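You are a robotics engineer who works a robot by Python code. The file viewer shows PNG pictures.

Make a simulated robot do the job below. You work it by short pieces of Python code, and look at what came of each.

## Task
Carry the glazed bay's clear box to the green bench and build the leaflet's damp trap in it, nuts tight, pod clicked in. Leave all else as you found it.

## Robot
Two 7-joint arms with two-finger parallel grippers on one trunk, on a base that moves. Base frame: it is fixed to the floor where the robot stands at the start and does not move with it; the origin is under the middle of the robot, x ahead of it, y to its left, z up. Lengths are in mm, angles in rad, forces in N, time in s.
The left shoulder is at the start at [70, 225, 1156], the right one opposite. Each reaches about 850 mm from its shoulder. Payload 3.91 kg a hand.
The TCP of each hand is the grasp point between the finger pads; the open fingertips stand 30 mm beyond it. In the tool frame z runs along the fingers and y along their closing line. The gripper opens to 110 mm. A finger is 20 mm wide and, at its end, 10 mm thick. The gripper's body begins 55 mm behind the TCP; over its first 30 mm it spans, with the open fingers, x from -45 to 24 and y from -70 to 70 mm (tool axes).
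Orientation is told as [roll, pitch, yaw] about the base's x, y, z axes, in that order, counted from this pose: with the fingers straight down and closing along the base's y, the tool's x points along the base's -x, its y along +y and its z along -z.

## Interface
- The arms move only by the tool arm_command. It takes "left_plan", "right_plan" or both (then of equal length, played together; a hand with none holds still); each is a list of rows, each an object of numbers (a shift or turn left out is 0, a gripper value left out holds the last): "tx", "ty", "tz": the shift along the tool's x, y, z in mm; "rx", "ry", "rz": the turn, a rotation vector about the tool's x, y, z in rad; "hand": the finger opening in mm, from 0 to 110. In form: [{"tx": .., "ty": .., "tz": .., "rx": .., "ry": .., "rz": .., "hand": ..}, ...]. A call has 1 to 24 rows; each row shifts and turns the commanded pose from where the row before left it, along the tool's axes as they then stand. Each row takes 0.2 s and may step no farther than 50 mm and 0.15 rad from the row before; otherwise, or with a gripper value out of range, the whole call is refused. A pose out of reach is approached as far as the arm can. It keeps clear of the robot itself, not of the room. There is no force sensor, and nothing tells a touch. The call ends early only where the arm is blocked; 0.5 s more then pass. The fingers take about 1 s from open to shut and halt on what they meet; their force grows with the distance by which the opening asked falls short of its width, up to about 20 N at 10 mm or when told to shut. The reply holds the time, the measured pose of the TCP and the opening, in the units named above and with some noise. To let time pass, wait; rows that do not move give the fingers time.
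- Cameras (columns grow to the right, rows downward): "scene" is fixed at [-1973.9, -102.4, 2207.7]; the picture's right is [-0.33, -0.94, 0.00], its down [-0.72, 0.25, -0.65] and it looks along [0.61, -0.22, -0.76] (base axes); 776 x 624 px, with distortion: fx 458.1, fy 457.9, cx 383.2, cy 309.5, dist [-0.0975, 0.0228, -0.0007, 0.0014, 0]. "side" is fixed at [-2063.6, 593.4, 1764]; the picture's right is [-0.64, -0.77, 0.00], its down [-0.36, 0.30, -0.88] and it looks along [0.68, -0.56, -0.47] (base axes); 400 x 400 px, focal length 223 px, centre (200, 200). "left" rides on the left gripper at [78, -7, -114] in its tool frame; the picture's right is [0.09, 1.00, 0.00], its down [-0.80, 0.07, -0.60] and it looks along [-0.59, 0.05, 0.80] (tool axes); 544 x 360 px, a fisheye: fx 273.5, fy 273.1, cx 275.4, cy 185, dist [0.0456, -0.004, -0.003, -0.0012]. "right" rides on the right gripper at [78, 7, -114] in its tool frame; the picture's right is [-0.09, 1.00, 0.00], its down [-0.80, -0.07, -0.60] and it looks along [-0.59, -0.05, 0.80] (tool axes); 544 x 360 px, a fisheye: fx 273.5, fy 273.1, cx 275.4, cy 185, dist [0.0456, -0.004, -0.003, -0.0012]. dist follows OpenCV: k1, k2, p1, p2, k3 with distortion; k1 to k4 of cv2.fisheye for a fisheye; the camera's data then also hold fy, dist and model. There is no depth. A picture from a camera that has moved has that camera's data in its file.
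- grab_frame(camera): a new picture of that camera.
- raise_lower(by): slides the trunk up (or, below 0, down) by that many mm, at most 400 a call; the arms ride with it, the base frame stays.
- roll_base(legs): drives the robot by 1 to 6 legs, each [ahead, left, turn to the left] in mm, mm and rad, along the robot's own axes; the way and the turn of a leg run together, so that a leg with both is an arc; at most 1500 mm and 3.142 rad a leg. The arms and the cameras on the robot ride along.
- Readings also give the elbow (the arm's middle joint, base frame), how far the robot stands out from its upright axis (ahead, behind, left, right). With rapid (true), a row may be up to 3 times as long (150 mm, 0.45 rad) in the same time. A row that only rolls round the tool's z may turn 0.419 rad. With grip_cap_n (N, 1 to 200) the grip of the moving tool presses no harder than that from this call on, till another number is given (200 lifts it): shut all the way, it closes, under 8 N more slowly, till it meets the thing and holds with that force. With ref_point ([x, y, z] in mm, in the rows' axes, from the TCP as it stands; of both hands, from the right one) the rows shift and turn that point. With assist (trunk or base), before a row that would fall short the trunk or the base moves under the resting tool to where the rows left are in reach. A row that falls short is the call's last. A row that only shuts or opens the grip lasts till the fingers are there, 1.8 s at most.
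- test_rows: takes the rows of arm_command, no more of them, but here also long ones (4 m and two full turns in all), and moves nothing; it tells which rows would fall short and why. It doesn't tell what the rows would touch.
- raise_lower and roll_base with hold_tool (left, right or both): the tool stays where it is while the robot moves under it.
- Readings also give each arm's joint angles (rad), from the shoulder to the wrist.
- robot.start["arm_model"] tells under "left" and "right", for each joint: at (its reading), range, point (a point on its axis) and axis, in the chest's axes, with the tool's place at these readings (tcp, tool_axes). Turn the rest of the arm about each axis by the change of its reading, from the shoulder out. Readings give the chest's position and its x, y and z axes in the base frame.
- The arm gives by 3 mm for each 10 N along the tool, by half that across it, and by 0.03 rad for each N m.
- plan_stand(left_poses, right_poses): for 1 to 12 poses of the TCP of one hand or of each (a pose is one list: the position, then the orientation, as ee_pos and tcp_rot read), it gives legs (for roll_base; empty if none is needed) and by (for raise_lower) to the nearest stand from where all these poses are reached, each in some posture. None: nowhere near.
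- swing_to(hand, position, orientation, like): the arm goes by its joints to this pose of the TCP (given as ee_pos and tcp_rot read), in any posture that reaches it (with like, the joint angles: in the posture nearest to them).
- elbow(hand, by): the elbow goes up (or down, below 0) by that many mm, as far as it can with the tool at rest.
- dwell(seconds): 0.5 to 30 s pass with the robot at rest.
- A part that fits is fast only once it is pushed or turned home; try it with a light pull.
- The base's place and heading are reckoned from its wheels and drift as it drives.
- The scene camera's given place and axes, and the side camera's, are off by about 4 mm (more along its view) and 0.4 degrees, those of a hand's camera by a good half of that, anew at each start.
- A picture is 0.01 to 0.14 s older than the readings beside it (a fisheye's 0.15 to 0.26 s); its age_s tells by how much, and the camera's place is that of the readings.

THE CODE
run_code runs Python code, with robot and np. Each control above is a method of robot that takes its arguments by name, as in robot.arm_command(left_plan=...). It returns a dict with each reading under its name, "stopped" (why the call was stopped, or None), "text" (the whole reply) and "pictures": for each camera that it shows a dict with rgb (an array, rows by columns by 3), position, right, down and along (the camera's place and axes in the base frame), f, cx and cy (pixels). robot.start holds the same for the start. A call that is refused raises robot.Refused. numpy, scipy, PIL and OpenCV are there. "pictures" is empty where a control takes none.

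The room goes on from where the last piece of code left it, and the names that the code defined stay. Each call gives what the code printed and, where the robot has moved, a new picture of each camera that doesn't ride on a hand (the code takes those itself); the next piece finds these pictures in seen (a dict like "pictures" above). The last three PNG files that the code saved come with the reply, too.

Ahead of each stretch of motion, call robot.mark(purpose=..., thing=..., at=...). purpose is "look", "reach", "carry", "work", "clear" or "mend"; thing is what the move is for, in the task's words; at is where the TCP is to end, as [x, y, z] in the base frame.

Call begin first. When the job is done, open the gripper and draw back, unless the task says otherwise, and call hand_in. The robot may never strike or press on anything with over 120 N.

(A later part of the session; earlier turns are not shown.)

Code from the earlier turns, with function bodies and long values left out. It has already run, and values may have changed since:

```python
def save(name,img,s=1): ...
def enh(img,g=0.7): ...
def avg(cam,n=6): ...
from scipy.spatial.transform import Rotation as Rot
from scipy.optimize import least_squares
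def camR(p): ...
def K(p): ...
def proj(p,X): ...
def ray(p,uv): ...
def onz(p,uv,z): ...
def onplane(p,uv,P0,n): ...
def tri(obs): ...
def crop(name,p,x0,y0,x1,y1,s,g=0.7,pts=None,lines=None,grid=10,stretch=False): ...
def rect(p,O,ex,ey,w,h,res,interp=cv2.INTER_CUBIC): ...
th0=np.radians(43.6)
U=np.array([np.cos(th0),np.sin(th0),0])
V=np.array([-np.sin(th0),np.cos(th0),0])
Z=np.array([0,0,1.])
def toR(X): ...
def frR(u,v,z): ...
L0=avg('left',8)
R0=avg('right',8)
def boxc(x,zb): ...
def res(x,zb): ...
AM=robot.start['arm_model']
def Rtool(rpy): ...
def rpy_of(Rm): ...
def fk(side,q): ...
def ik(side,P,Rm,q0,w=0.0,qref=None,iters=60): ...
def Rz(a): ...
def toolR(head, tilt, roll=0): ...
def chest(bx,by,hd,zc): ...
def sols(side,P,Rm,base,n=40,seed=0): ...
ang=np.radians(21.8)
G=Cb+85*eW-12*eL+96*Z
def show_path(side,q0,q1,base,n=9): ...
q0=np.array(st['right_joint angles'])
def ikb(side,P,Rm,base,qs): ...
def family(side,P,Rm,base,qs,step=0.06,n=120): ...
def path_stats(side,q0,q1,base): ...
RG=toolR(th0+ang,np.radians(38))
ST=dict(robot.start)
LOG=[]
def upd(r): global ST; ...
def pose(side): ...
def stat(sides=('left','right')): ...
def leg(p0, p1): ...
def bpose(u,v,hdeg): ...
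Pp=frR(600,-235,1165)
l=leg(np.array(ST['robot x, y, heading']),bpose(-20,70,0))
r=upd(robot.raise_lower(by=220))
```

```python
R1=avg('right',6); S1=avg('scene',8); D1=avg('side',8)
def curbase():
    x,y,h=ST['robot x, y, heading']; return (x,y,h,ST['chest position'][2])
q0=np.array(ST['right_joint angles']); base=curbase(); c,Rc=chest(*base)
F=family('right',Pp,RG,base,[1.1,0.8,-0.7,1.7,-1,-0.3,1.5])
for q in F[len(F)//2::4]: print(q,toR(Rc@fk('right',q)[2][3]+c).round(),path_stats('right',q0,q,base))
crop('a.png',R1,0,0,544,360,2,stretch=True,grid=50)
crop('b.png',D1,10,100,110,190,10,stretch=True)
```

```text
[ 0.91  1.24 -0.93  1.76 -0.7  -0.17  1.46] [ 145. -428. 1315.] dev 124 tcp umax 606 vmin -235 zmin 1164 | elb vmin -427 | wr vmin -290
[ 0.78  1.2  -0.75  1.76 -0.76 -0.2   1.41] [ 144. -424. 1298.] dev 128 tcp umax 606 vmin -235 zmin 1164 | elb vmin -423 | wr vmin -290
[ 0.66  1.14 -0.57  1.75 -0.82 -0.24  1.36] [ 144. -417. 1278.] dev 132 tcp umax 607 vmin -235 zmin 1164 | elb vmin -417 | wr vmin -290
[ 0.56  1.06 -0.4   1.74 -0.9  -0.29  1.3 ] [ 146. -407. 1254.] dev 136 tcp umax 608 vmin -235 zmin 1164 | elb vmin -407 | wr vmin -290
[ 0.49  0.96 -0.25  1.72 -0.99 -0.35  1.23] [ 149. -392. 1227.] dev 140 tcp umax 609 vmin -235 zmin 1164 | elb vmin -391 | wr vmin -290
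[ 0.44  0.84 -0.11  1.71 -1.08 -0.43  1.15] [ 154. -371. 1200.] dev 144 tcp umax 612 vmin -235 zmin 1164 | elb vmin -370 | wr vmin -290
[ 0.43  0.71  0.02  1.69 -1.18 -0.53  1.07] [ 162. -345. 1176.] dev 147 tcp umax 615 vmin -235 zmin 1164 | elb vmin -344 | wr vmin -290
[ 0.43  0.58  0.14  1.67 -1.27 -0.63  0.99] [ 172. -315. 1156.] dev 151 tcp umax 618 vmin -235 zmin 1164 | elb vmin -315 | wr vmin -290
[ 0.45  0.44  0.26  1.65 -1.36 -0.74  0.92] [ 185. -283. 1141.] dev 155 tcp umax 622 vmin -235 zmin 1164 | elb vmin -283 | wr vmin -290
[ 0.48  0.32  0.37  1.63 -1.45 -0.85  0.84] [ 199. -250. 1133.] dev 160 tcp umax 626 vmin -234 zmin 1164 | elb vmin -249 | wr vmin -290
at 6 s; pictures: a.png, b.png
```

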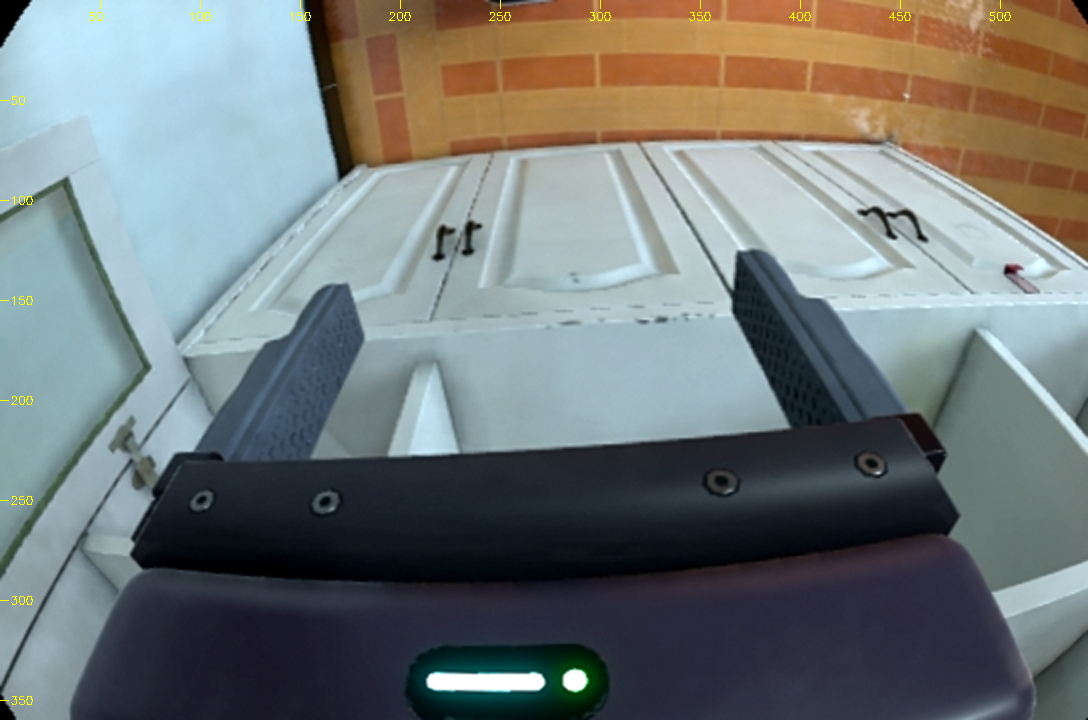

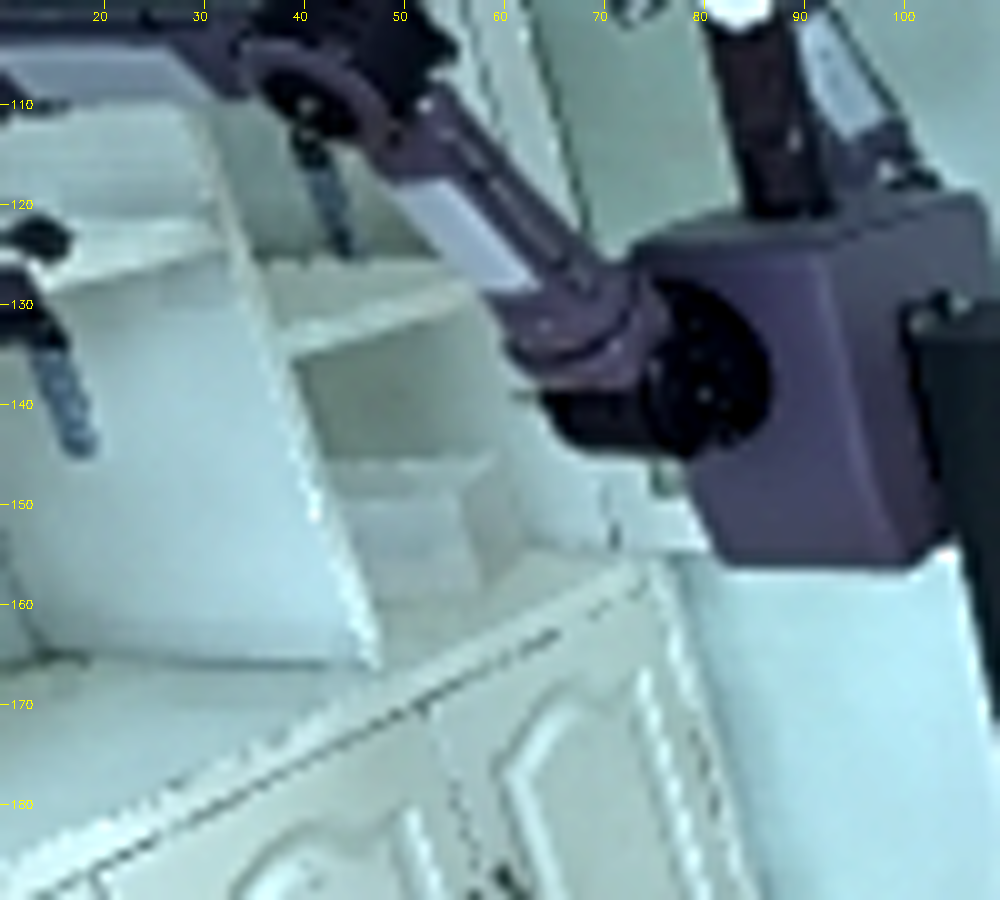

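```python
fl=lambda a:[float(x) for x in a]
Pp=frR(580,-235,1165)
F=family('right',Pp,RG,base,[1.1,0.8,-0.7,1.7,-1,-0.3,1.5])
qq=min(F,key=lambda q:abs(q[4]+1.3)); print(qq,path_stats('right',q0,qq,base))
robot.mark(purpose='reach',thing='clear box',at=fl(Pp))
r=upd(robot.swing_to(hand='right',position=fl(Pp),orientation=fl(rpy_of(RG)),like=fl(qq))); stat()
R2=avg('right',8)
crop('a.png',R2,0,0,544,360,2.4,stretch=True,grid=50)
```

```text
[ 0.36  0.6   0.17  1.75 -1.29 -0.6   1.04] dev 143 tcp umax 599 vmin -235 zmin 1164 | elb vmin -321 | wr vmin -290
t 12.2 base [-16.57  76.13] -0.8 chest z 1376.0 out [653.0, 265.0, 519.0, 498.0]
left tcp [ 368.96  514.33 1388.6 ] rpy [-0.1  0.1 -0.8] w 110.0 elb [  68.  466. 1621.] q [ 0.04  2.54  0.    1.69 -1.47  0.96  1.72]
right tcp [ 579.   -234.19 1165.8 ] rpy [  0.3 -52.3  21.9] w 109.8 elb [ 144. -361. 1175.] q [ 0.35  0.74  0.05  1.79 -1.18 -0.51  1.12]
at 12 s; pictures: scene, side, a.png
```

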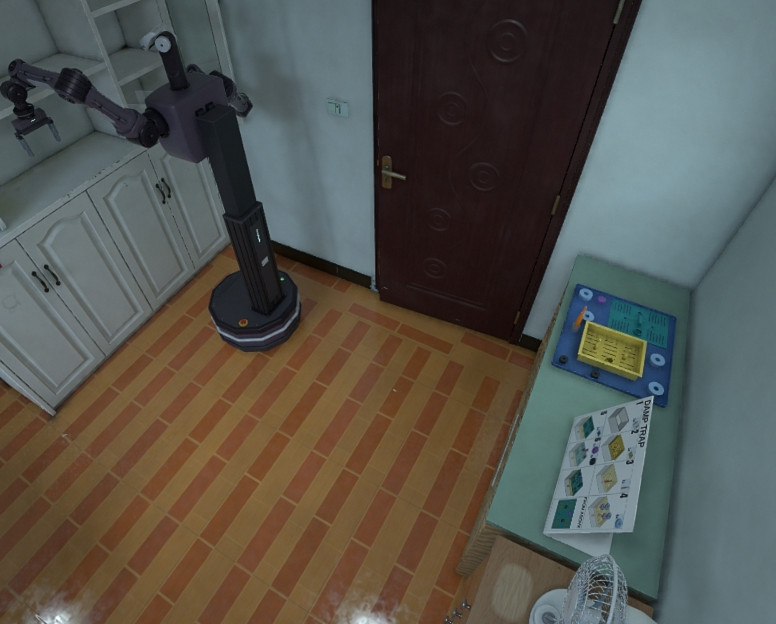

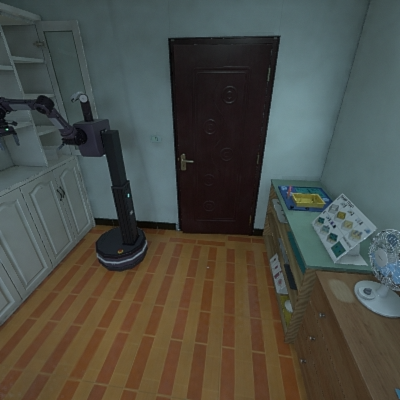

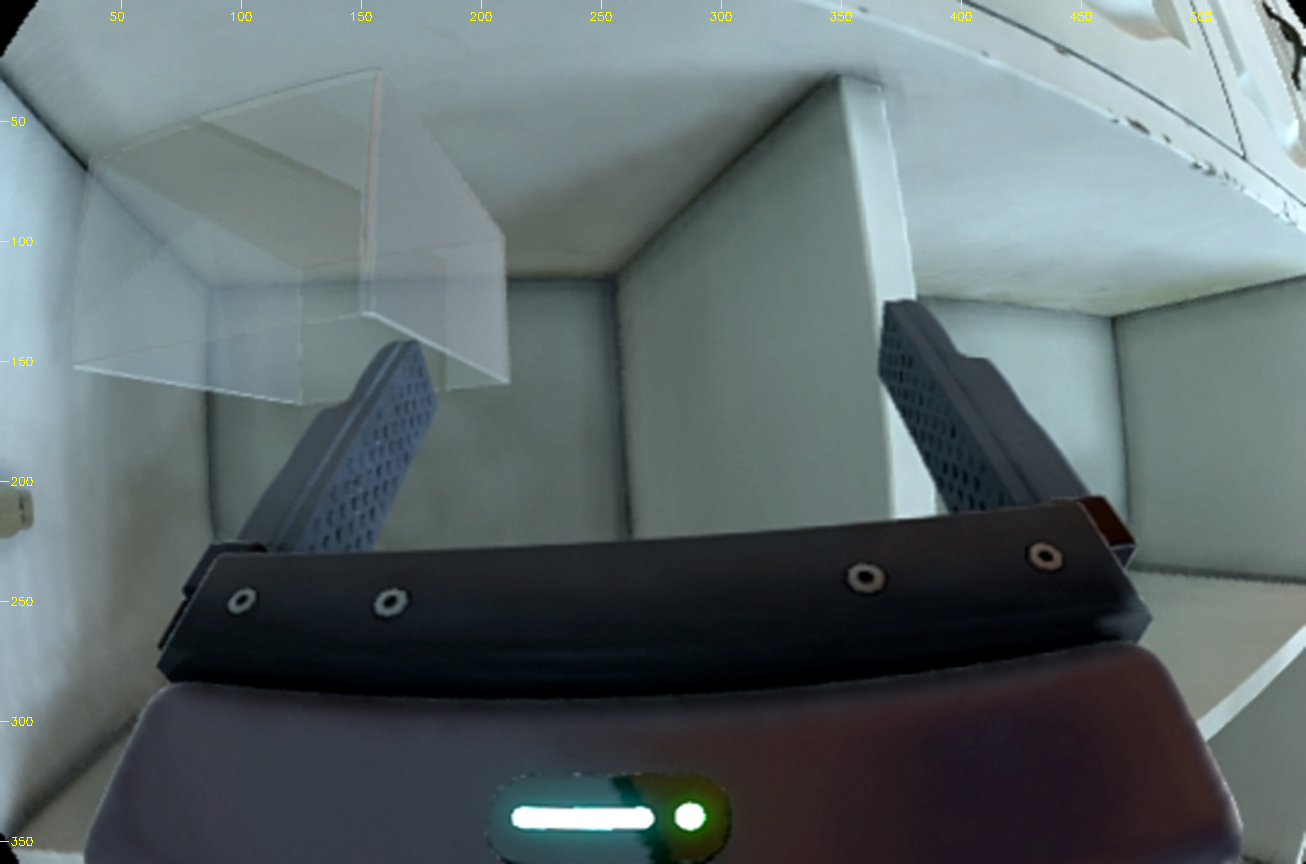

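```python
crop('a.png',R2,20,15,225,180,6,stretch=True,grid=10)
X,e=tri([(R0,(493,156.5)),(L0,(245,193)),(R2,(367.5,35)),(R1,(218.5,181))]); print('part foot',toR(X),e)
X,e=tri([(R2,(367.5,35)),(R1,(218.5,181))]); print('part foot',toR(X),e)
X,e=tri([(R2,(349,31)),(R1,(209,181))]); print('part foot2',toR(X),e)
X,e=tri([(R2,(518,65)),(R1,(368,148))]); print('gap',toR(X),e)
def boxc(x,zb):
    cu,cv_,a,Lx,Wy,H=x
    e1=np.cos(a)*U+np.sin(a)*V; e2=-np.sin(a)*U+np.cos(a)*V; C=frR(cu,cv_,zb)
    return {(i,j,k):C+i*Lx/2*e1+j*Wy/2*e2+k*H*Z for i in(-1,1) for j in (-1,1) for k in (0,1)}
obs={(-1,1,0):(158.5,28.3),(-1,1,1):(155.2,130.6),(1,1,0):(209.7,98.5),(1,1,1):(212,159.3),(-1,-1,0):(37,68),(-1,-1,1):(30.3,152.7),(1,-1,0):(126,111.5),(1,-1,1):(125.2,168)}
def res(x,zb):
    c=boxc(x,zb); return np.concatenate([proj(R2,c[k])[0]-v for k,v in obs.items()])
for zb in (995,1000,1005):
    r=least_squares(res,[850,-320,0.38,220,170,108],args=(zb,)); print(zb,r.x,np.degrees(r.x[2]),r.fun.round(1))
    print({k:toR(v).round() for k,v in boxc(r.x,zb).items() if k[2]==1})
print(toR(R2['position']))
```

```text
part foot [676.98 -66.69 999.04] [array([-5.5,  2.8]), array([-3.4,  3.8]), array([3.1, 4. ]), array([ 5.1, -1.6])]
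part foot [ 673.04  -78.28 1002.56] [array([-2.1,  3.1]), array([ 0.4, -1.7])]
part foot2 [ 671.83 -104.43 1002.73] [array([-1.6,  2.3]), array([ 0.3, -1.2])]
gap [643.33 322.99 956.04] [array([ 0.3, -0.3]), array([-0. ,  0.3])]
995 [ 851.54 -349.03    0.35  232.56  178.25  112.15] 19.982040325136424 [ 0.1  1.2 -0.9  0.1  0.9  0.3  0.9 -0.1  1.3 -1.5 -0.9 -0.1 -0.9  0.2 -0.3 -0. ]
{(-1, -1, 1): array([ 773., -473., 1107.]), (-1, 1, 1): array([ 712., -305., 1107.]), (1, -1, 1): array([ 991., -393., 1107.]), (1, 1, 1): array([ 930., -226., 1107.])}
1000 [ 840.25 -347.06    0.35  226.03  173.24  109.  ] 19.982040388251978 [ 0.1  1.2 -0.9  0.1  0.9  0.3  0.9 -0.1  1.3 -1.5 -0.9 -0.1 -0.9  0.2 -0.3 -0. ]
{(-1, -1, 1): array([ 764., -467., 1109.]), (-1, 1, 1): array([ 704., -304., 1109.]), (1, -1, 1): array([ 976., -390., 1109.]), (1, 1, 1): array([ 917., -227., 1109.])}
1005 [ 828.97 -345.08    0.35  219.5   168.23  105.85] 19.98204042995775 [ 0.1  1.2 -0.9  0.1  0.9  0.3  0.9 -0.1  1.3 -1.5 -0.9 -0.1 -0.9  0.2 -0.3 -0. ]
{(-1, -1, 1): array([ 755., -462., 1111.]), (-1, 1, 1): array([ 697., -304., 1111.]), (1, -1, 1): array([ 961., -387., 1111.]), (1, 1, 1): array([ 903., -229., 1111.])}
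[ 449.87 -278.58 1173.  ]
at 12 s; pictures: a.png
```

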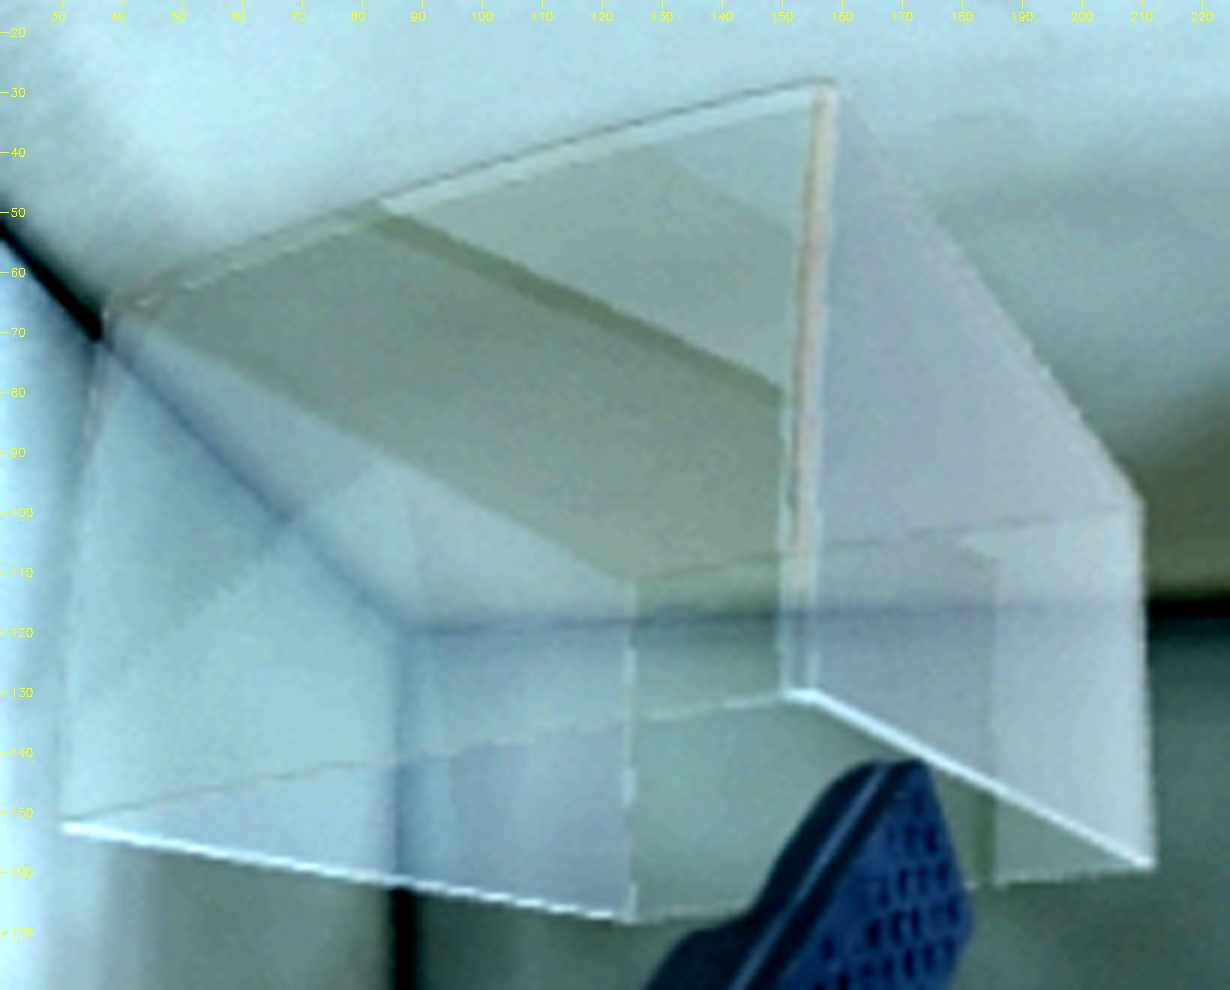

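```python
from scipy.spatial.transform import Slerp
def rows_for(P0,R0,wps,w0=None,step=30.,rstep=0.12,ease=True):
    """wps: list of (P,R,hand or None[,step]); straight pieces; returns rows in the tool's running axes"""
    rows=[]; P,Rm=np.array(P0,float),R0; w=w0
    for k,wp in enumerate(wps):
        P1,R1_,h=wp[:3]; stp=wp[3] if len(wp)>3 else step
        P1=np.array(P1,float); R1_=Rm if R1_ is None else R1_
        rv=Rot.from_matrix(Rm.T@R1_).as_rotvec(); n=int(max(1,np.ceil(np.linalg.norm(P1-P)/stp),np.ceil(np.linalg.norm(rv)/rstep)))
        Pa,Ra=P.copy(),Rm.copy()
        for i in range(1,n+1):
            Pn=Pa+(P1-Pa)*i/n; Rn=Ra@Rot.from_rotvec(rv*i/n).as_matrix()
            d=Rm.T@(Pn-P); a=Rot.from_matrix(Rm.T@Rn).as_rotvec()
            row=dict(tx=float(d[0]),ty=float(d[1]),tz=float(d[2]),rx=float(a[0]),ry=float(a[1]),rz=float(a[2]))
            if h is not None: row['hand']=float(h if w is None else w+(h-w)*i/n)
            rows.append(row); P,Rm=Pn,Rn
        if h is not None: w=h
    return rows
def go(side,wps,test=False,**kw):
    extra={k:kw.pop(k) for k in list(kw) if k in('grip_cap_n','assist','rapid')}
    P0,R0=pose(side); rows=rows_for(P0,R0,wps,w0=kw.pop('w0',ST[side+'_width']),**kw)
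    if test: print(len(rows),robot.test_rows(**{side+'_plan':rows[:24]})['text']); return
    for i in range(0,len(rows),24):
        r=upd(robot.arm_command(**{side+'_plan':rows[i:i+24]},**extra))
        if r['stopped']: break
    P,Rm=pose(side); Pt=np.array(wps[-1][0]); Rt=[w[1] for w in wps if w[1] is not None]; Rt=Rt[-1] if Rt else R0
    print(side,len(rows),'rows; err',toR(P-Pt).round(1),np.degrees(Rot.from_matrix(Rm@Rt.T).as_rotvec()).round(2))
    return r
ang=np.radians(20.0); eL=np.cos(ang)*U+np.sin(ang)*V; eW=-np.sin(ang)*U+np.cos(ang)*V
Cb=frR(835.7,-346,1002); RG=toolR(th0+ang,np.radians(42))
G=Cb+83.5*eW-12*eL+93*Z; A=G-100*eL+55*Z; print(toR(G),toR(A))
robot.mark(purpose='reach',thing='clear box',at=fl(G))
r=upd(robot.roll_base(legs=[[100,0,0]])); stat(['right'])
go('right',[(A,RG,44)],step=25); stat(['right'])
R3=avg('right',8)
crop('a.png',R3,0,0,544,360,2.4,stretch=True,grid=50,pts=list(boxc([835.7,-346,ang,223,171,108],1002).values()))
```

```text
[ 795.87 -271.64 1095.  ] [ 701.9  -305.84 1150.  ]
t 14.2 base [85.44 69.57] -0.9 chest z 1376.5 out [654.0, 265.0, 519.0, 498.0]
right tcp [ 678.53 -237.13 1165.  ] rpy [  0.  -51.9  21.5] w 109.8 elb [ 240. -359. 1176.] q [ 0.35  0.74  0.05  1.8  -1.18 -0.52  1.14]
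right 3 rows; err [-0.6 -2.5 -0.5] [-0.02 -0.2  -0.27]
t 15.5 base [85.23 69.63] -0.9 chest z 1375.1 out [664.0, 265.0, 518.0, 526.0]
right tcp [ 701.34 -308.3  1149.5 ] rpy [ -0.3 -48.1  19.9] w 43.8 elb [ 255. -376. 1200.] q [ 0.46  0.8   0.02  1.54 -1.21 -0.45  1.02]
at 16 s; pictures: scene, side, a.png
```

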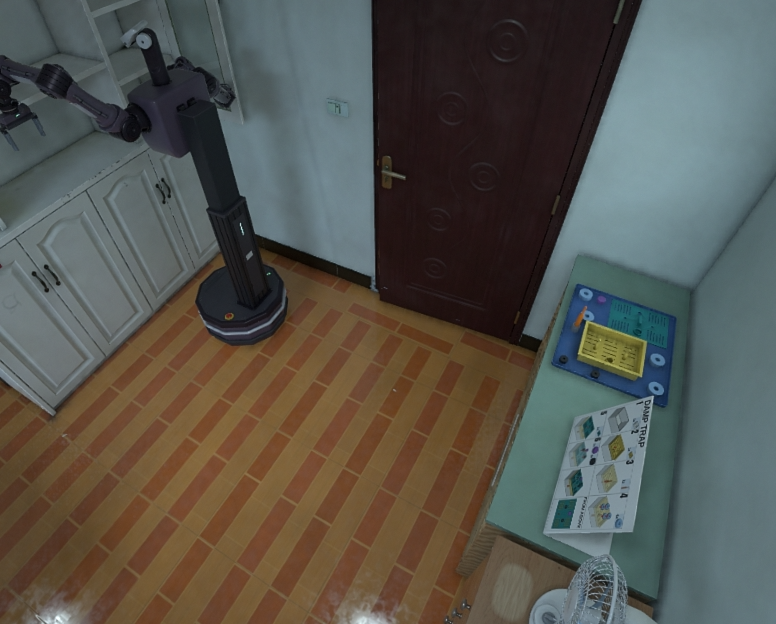

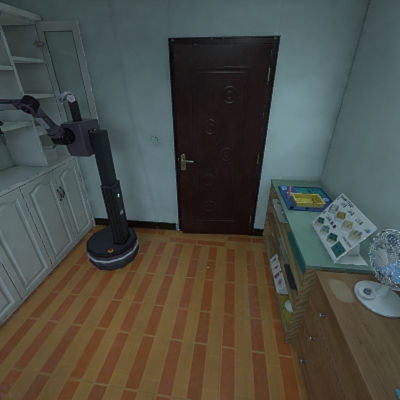

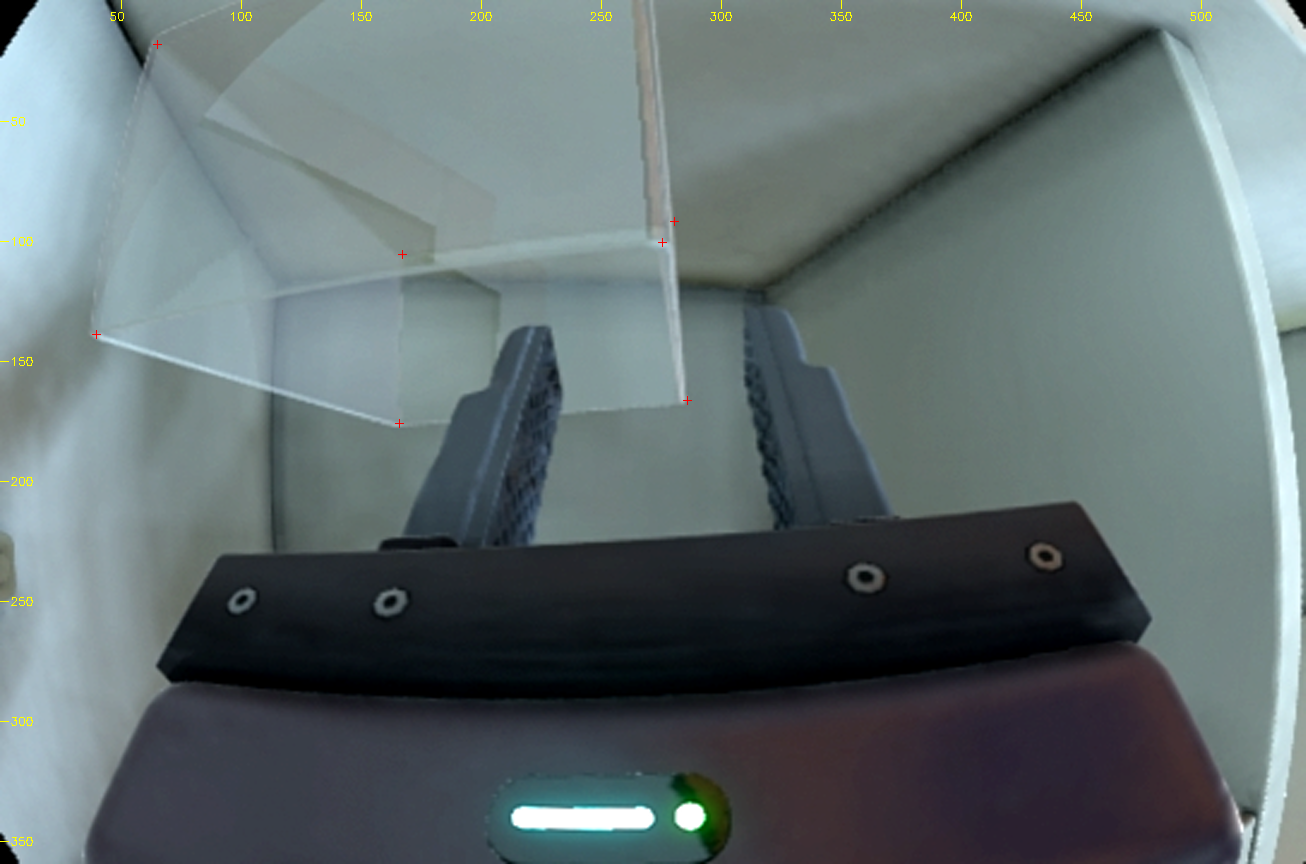

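```python
base=curbase(); c,Rc=chest(*base); qn=np.array(ST['right_joint angles'])
print('now',toR(fk('right',qn)[2]@Rc.T+c)[3:].round())
F=family('right',G,RG,base,qn)
for q in F[::6]:
    pts=toR(fk('right',q)[2]@Rc.T+c); print(q,'elb',pts[3].round(),'j5',pts[4].round(),'d',round(np.hypot(pts[4][0]-675,pts[4][2]-1297)))
q,ok,pts=ikb('right',G,RG,base,qn); print(q,pts[3:].round())
c1,Rc1=chest(-64.5,43.7,0.747,1374.8)
PL=fk('left',[0.03,2.54,0.,1.68,-1.47,0.97,1.72])[2]@Rc1.T+c1; PR=fk('right',[2.87,-0.09,-2.08,1.38,-1.47,1.38,2.72])[2]@Rc1.T+c1
crop('a.png',S1,0,0,200,165,6,stretch=True,pts=np.r_[PL[3:],PR[3:]],grid=20)
print(np.linalg.norm(PL[5]-S1['position'])/458,np.linalg.norm(PR[5]-S1['position'])/458)
```

```text
now [[ 262. -371. 1197.]
 [ 522. -400. 1311.]
 [ 570. -352. 1279.]
 [ 609. -338. 1242.]]
[ 1.85  0.79 -2.51  1.26 -0.07  0.16  1.97] elb [ 366. -363. 1421.] j5 [ 605. -330. 1268.] d 76
[ 1.74  0.87 -2.26  1.26 -0.22  0.14  1.81] elb [ 355. -377. 1397.] j5 [ 606. -330. 1270.] d 74
[ 1.6   0.92 -2.    1.25 -0.35  0.11  1.66] elb [ 346. -386. 1372.] j5 [ 608. -332. 1272.] d 72
[ 1.44  0.95 -1.73  1.23 -0.47  0.06  1.53] elb [ 339. -390. 1348.] j5 [ 609. -335. 1272.] d 70
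[ 1.28  0.95 -1.46  1.22 -0.57  0.01  1.41] elb [ 334. -389. 1323.] j5 [ 611. -338. 1272.] d 69
[ 1.12  0.92 -1.19  1.2  -0.67 -0.06  1.28] elb [ 330. -385. 1297.] j5 [ 612. -343. 1271.] d 68
[ 0.98  0.87 -0.92  1.18 -0.76 -0.14  1.15] elb [ 328. -377. 1271.] j5 [ 612. -349. 1269.] d 69
[ 0.86  0.8  -0.65  1.15 -0.85 -0.25  1.01] elb [ 327. -363. 1244.] j5 [ 612. -355. 1263.] d 72
[ 0.76  0.69 -0.4   1.13 -0.92 -0.38  0.86] elb [ 328. -343. 1218.] j5 [ 610. -362. 1255.] d 77
[ 0.7   0.57 -0.16  1.11 -0.98 -0.53  0.7 ] elb [ 331. -316. 1194.] j5 [ 608. -366. 1244.] d 85
[ 0.67  0.44  0.07  1.1  -1.01 -0.69  0.52] elb [ 337. -285. 1175.] j5 [ 605. -366. 1230.] d 97
[ 0.66  0.3   0.28  1.11 -0.99 -0.86  0.33] elb [ 344. -250. 1163.] j5 [ 601. -362. 1215.] d 110
[ 0.67  0.16  0.47  1.13 -0.93 -1.01  0.11] elb [ 351. -214. 1156.] j5 [ 598. -351. 1202.] d 122
[ 0.7   0.04  0.61  1.16 -0.8  -1.14 -0.14] elb [ 358. -180. 1156.] j5 [ 596. -335. 1193.] d 131
[ 0.72 -0.06  0.71  1.21 -0.62 -1.22 -0.39] elb [ 364. -151. 1160.] j5 [ 595. -316. 1191.] d 133
[ 0.75 -0.15  0.78  1.24 -0.41 -1.27 -0.65] elb [ 369. -128. 1167.] j5 [ 597. -298. 1195.] d 128
[ 0.79 -0.21  0.82  1.26 -0.17 -1.29 -0.91] elb [ 375. -110. 1177.] j5 [ 602. -282. 1203.] d 119
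[ 0.84 -0.25  0.86  1.26  0.07 -1.3  -1.17] elb [ 382.  -97. 1188.] j5 [ 609. -269. 1215.] d 106
[ 0.9  -0.29  0.91  1.25  0.3  -1.28 -1.42] elb [ 391.  -88. 1203.] j5 [ 617. -261. 1229.] d 89
[ 0.98 -0.31  0.98  1.22  0.53 -1.24 -1.68] elb [ 402.  -83. 1222.] j5 [ 627. -258. 1244.] d 71
[ 1.08 -0.32  1.09  1.18  0.72 -1.18 -1.93] elb [ 415.  -81. 1246.] j5 [ 637. -261. 1260.] d 54
[ 1.19 -0.32  1.25  1.15  0.87 -1.08 -2.17] elb [ 427.  -82. 1274.] j5 [ 644. -269. 1274.] d 39
[ 1.32 -0.31  1.44  1.12  0.96 -0.95 -2.39] elb [ 438.  -87. 1306.] j5 [ 647. -282. 1284.] d 31
[ 1.45 -0.27  1.66  1.1   1.   -0.8  -2.59] elb [ 446.  -97. 1339.] j5 [ 646. -296. 1291.] d 30
[ 1.58 -0.22  1.9   1.11  1.   -0.64 -2.77] elb [ 451. -112. 1371.] j5 [ 642. -310. 1293.] d 33
[ 1.69 -0.14  2.13  1.12  0.96 -0.48 -2.94] elb [ 452. -133. 1401.] j5 [ 636. -322. 1292.] d 39
[ 0.72  0.61 -0.24  1.12 -0.96 -0.48  0.75] [[ 330. -326. 1202.]
 [ 609. -365. 1248.]
 [ 663. -320. 1222.]
 [ 702. -306. 1185.]]
4.61484512868629 4.945673168808947
at 16 s; pictures: a.png
```

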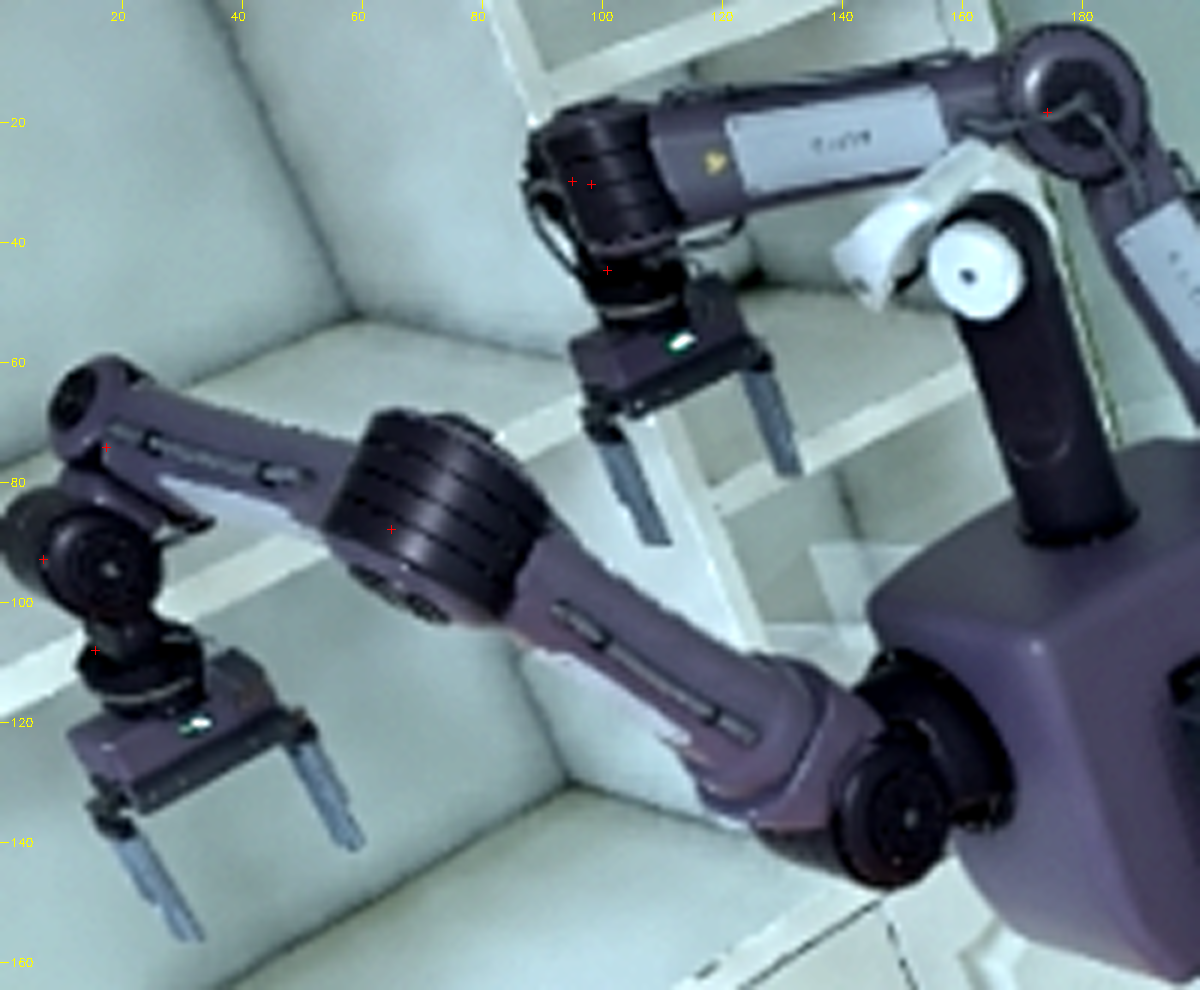

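```python
robot.mark(purpose='reach',thing='clear box',at=fl(G))
go('right',[(G,RG,44)],step=20); stat(['right'])
R4=avg('right',3)
P,Rm=pose('right')
if np.linalg.norm(P-G)<5:
    r=upd(robot.arm_command(right_plan=[{'hand':0}])); stat(['right'])
R5=avg('right',4)
crop('a.png',R4,0,0,544,360,2,stretch=True,grid=50,pts=list(boxc([835.7,-346,ang,223,171,108],1002).values()))
crop('b.png',R5,0,0,544,360,2,stretch=True,grid=50,pts=list(boxc([835.7,-346,ang,223,171,108],1002).values()))
```

```text
right 6 rows; err [ 1.2  2.  -0.7] [-0.09  0.04  0.17]
t 17.2 base [85.3  69.56] -0.9 chest z 1374.5 out [758.0, 265.0, 519.0, 488.0]
right tcp [ 797.09 -269.67 1094.3 ] rpy [  0.  -47.9  20.2] w 43.8 elb [ 325. -327. 1201.] q [ 0.72  0.6  -0.23  1.12 -0.96 -0.49  0.75]
t 18.1 base [85.16 69.56] -0.9 chest z 1376.7 out [750.0, 265.0, 519.0, 488.0]
right tcp [ 796.38 -269.69 1094.7 ] rpy [  0.1 -47.8  20.1] w 3.1 elb [ 325. -326. 1200.] q [ 0.72  0.6  -0.23  1.12 -0.96 -0.49  0.75]
at 18 s; pictures: scene, side, a.png, b.png
```

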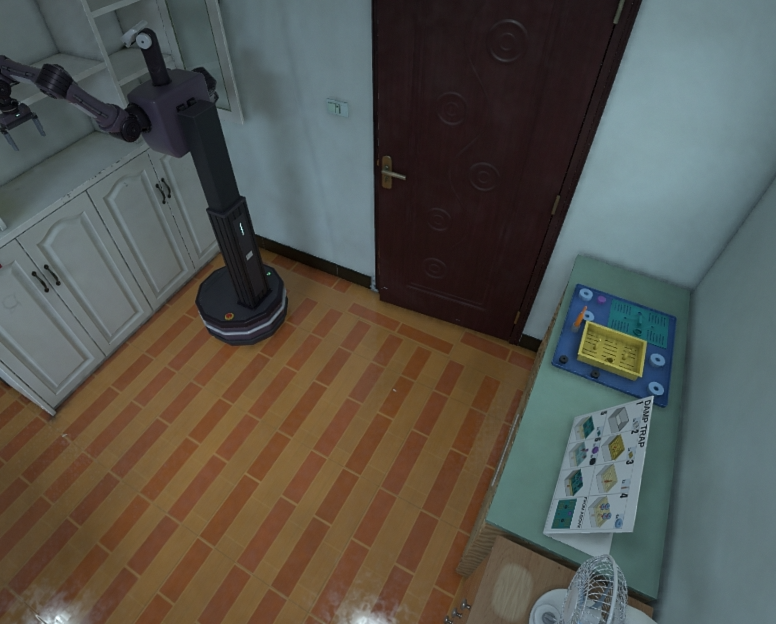

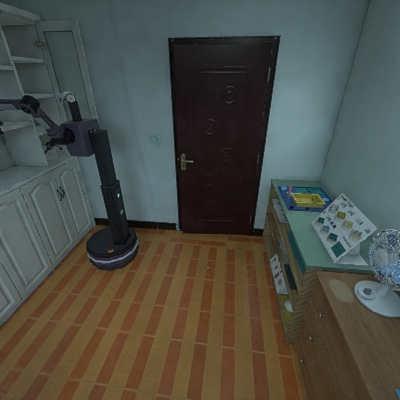

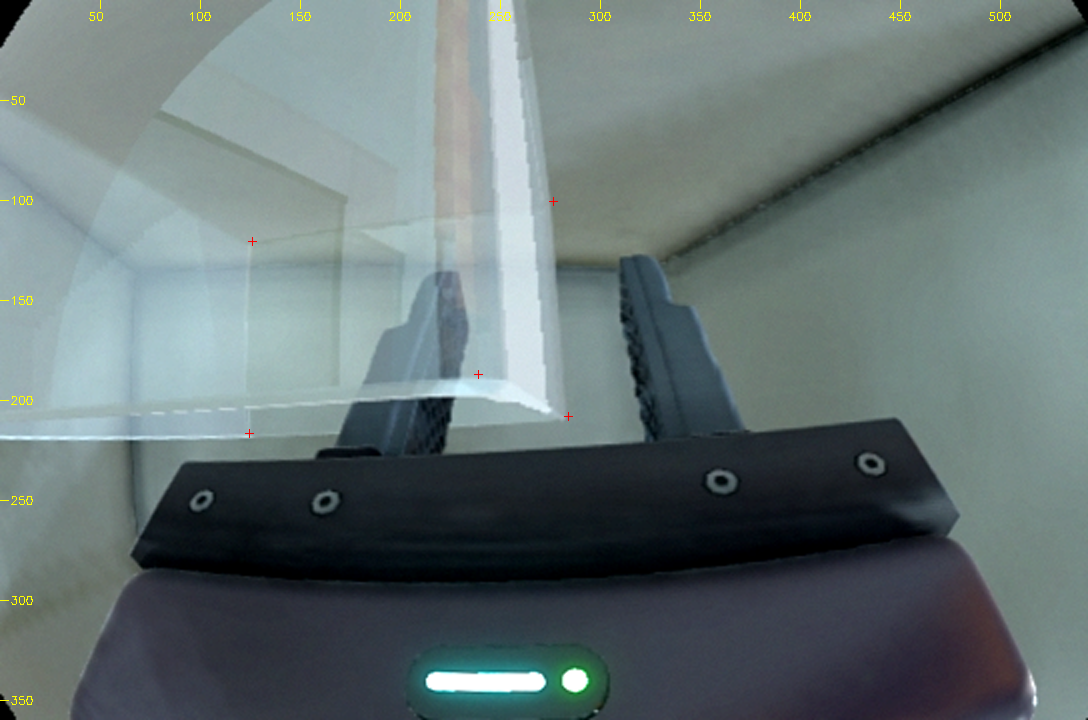

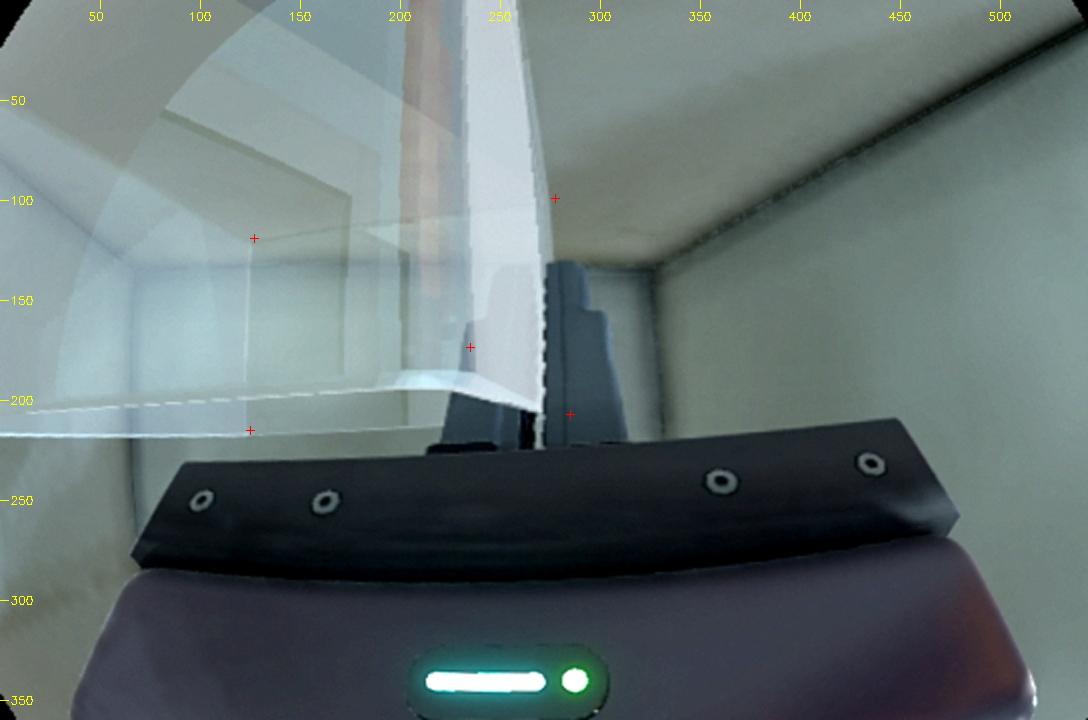

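```python
Pg,Rg=pose('right')
robot.mark(purpose='carry',thing='clear box',at=fl(frR(-1590,300,910)))
go('right',[(Pg+frR(-12,10,14),None,None,10),(Pg+frR(-70,45,36),None,None,16)]); stat(['right'])
R6=avg('right',4)
P,Rm=pose('right')
bc0=np.array(list(boxc([835.7,-346,ang,223,171,108],1002).values())); bcT=(bc0-Pg)@Rg
crop('b.png',R6,0,0,544,360,2,stretch=True,grid=50,pts=bcT@Rm.T+P)
```

```text
right 8 rows; err [-0.3 -0.5  0.4] [0.27 0.16 0.24]
t 20.3 base [85.16 69.56] -0.9 chest z 1376.7 out [680.0, 265.0, 519.0, 476.0]
right tcp [ 726.12 -225.15 1131.1 ] rpy [  0.5 -48.   20. ] w 3.1 elb [ 283. -340. 1178.] q [ 0.52  0.66 -0.12  1.57 -1.11 -0.59  1.04]
at 20 s; pictures: scene, side, b.png
```

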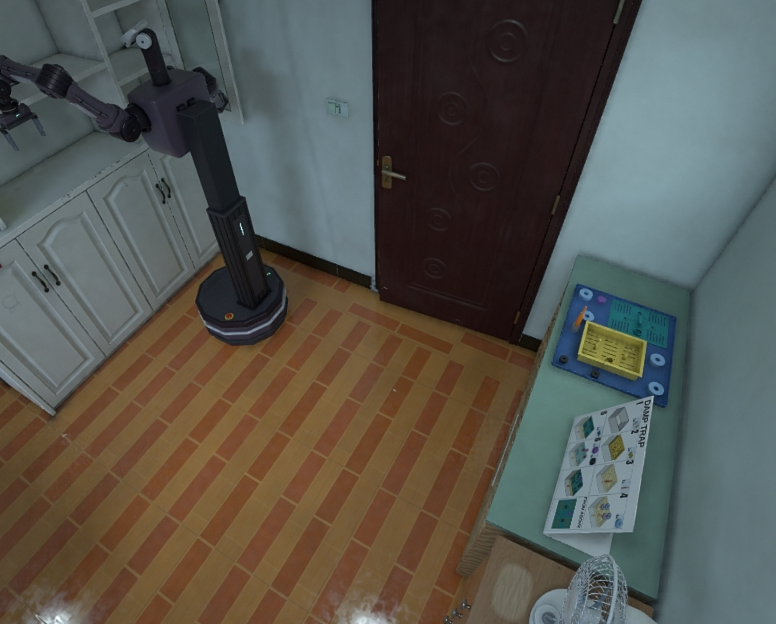

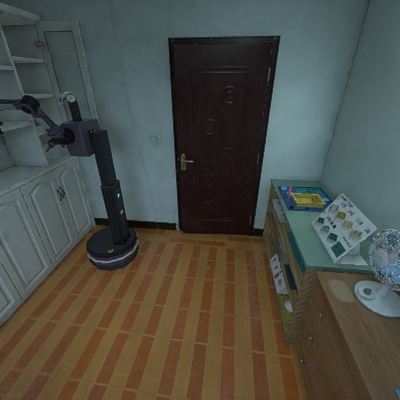

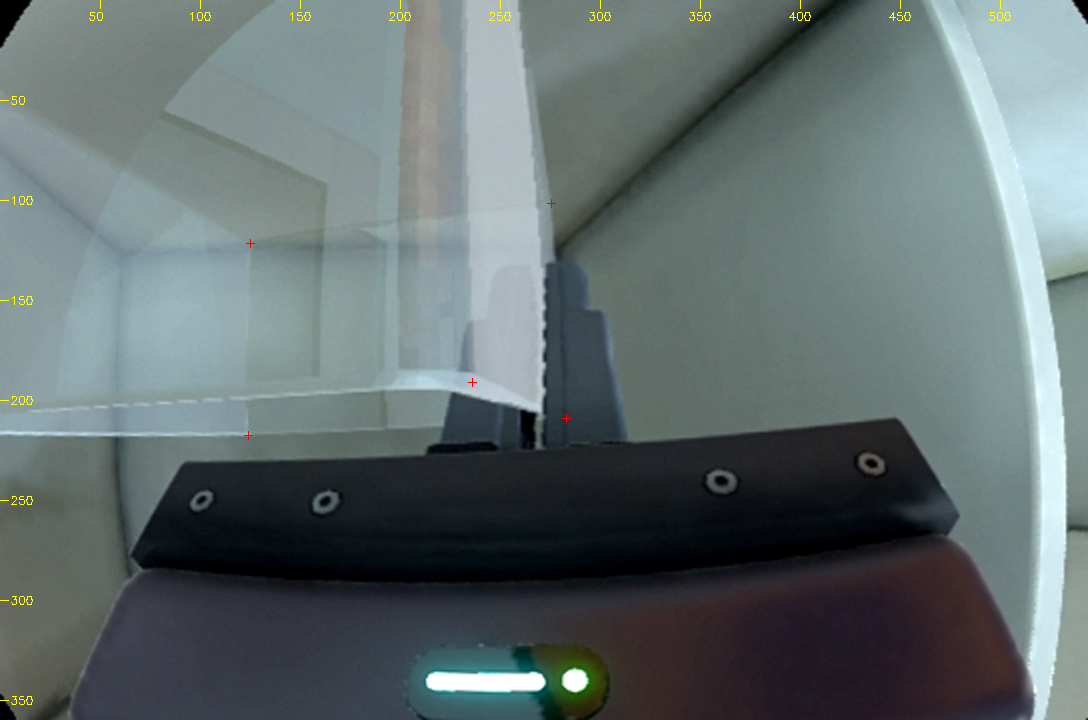

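```python
def avg(cam,n=6):
    ps=[robot.grab_frame(camera=cam)['pictures'][cam] for i in range(n)]
    p=dict(ps[-1]); p['rgb']=np.mean([q['rgb'].astype(float) for q in ps],0).round().astype(np.uint8)
    for k in('position','right','down','along'): p[k]=np.mean([q[k] for q in ps],0)
    p['all']=np.array([q['position'] for q in ps]); return p
t=avg('right',6); print(t['all'])
b=bpose(-1293,100,180); qn=np.array(ST['right_joint angles'])
for zc,zt in[(1376,1130),(1376,1060),(1220,905),(1300,905)]:
    base=(b[0],b[1],b[2],zc); c,Rc=chest(*base)
    F=family('right',frR(-1580,318,zt),toolR(th0+np.radians(270),np.radians(42)),base,[0.2,0.9,-0.3,2.0,-1.2,-0.5,1.0]); print(zc,zt)
    for q in F[::10]: print(q,toR(Rc@fk('right',q)[2][3]+c).round())
p0=np.array(ST['robot x, y, heading']); p1=bpose(-270,95,0); p2=bpose(-600,300,95); p3=bpose(-800,200,178)
legs=[leg(p0,p1),leg(p1,p2),leg(p2,p3)]; print(legs)
```

```text
[[ 614.1  218.2 1149.3]
 [ 614.1  218.2 1149.3]
 [ 614.1  218.2 1149.3]
 [ 614.1  218.2 1149.3]
 [ 614.1  218.2 1149.3]
 [ 614.1  218.2 1149.3]]
1376 1130
[-0.59  1.08  0.62  2.33 -1.42  0.42  0.55] [-1305.   593.  1257.]
[-1.01  1.25  0.89  2.36 -1.16  0.5   0.59] [-1303.   612.  1321.]
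1376 1060
[-0.51  0.95  0.38  2.19 -1.44  0.23  0.34] [-1298.   570.  1218.]
[-0.82  1.24  0.47  2.23 -1.08  0.37  0.42] [-1312.   610.  1302.]
1220 905
[-0.53  0.98  0.38  2.2  -1.41  0.25  0.35] [-1299.   576.  1071.]
[-0.86  1.26  0.5   2.23 -1.05  0.38  0.43] [-1314.   612.  1152.]
1300 905
[ 1.72  1.51 -2.53  2.08 -0.48  0.42  0.44] [-1397.   622.  1288.]
[ 1.3   1.53 -2.1   2.07 -0.52  0.41  0.42] [-1391.   622.  1282.]
[ 0.88  1.53 -1.67  2.07 -0.54  0.4   0.41] [-1388.   622.  1278.]
[ 0.47  1.53 -1.24  2.07 -0.56  0.4   0.4 ] [-1385.   622.  1274.]
[ 0.05  1.52 -0.81  2.07 -0.59  0.39  0.39] [-1380.   622.  1269.]
[-0.35  1.46 -0.37  2.06 -0.67  0.38  0.36] [-1369.   621.  1256.]
[-0.52  1.22 -0.03  2.04 -0.97  0.29  0.24] [-1331.   605.  1199.]
[-0.46  0.88  0.16  1.98 -1.36  0.11  0.12] [-1299.   555.  1121.]
[[-355.3423609710784, 22.78294519660299, 0.014963553869527746], [-80.7387767831462, 429.3121590461696, 1.658062789394613], [83.33749787777629, 229.77927799474486, 1.4486232791552935]]
at 20 s; pictures: none, as the robot has not moved
```

```python
robot.mark(purpose='carry',thing='clear box',at=fl(frR(-1580,318,905)))
r=upd(robot.roll_base(legs=legs)); stat()
R7=avg('right',3); L7=avg('left',4); S7=avg('scene',6); D7=avg('side',6)
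P,Rm=pose('right')
crop('a.png',R7,0,0,544,360,2,stretch=True,grid=50,pts=bcT@Rm.T+P)
crop('b.png',L7,0,0,544,360,2,stretch=True,grid=50)
```

```text
t 30.8 base [-793.79  201.07] -185.8 chest z 1375.8 out [680.0, 265.0, 519.0, 476.0]
left tcp [-1220.01  -207.35  1388.9 ] rpy [  -0.1    0.2 -185.8] w 110.0 elb [-915. -184. 1623.] q [ 0.04  2.54  0.    1.69 -1.47  0.96  1.72]
right tcp [-1412.31   547.18  1129.9 ] rpy [   0.5  -47.9 -164.7] w 3.1 elb [-957.  630. 1179.] q [ 0.52  0.66 -0.12  1.57 -1.11 -0.59  1.04]
at 31 s; pictures: scene, side, a.png, b.png
```

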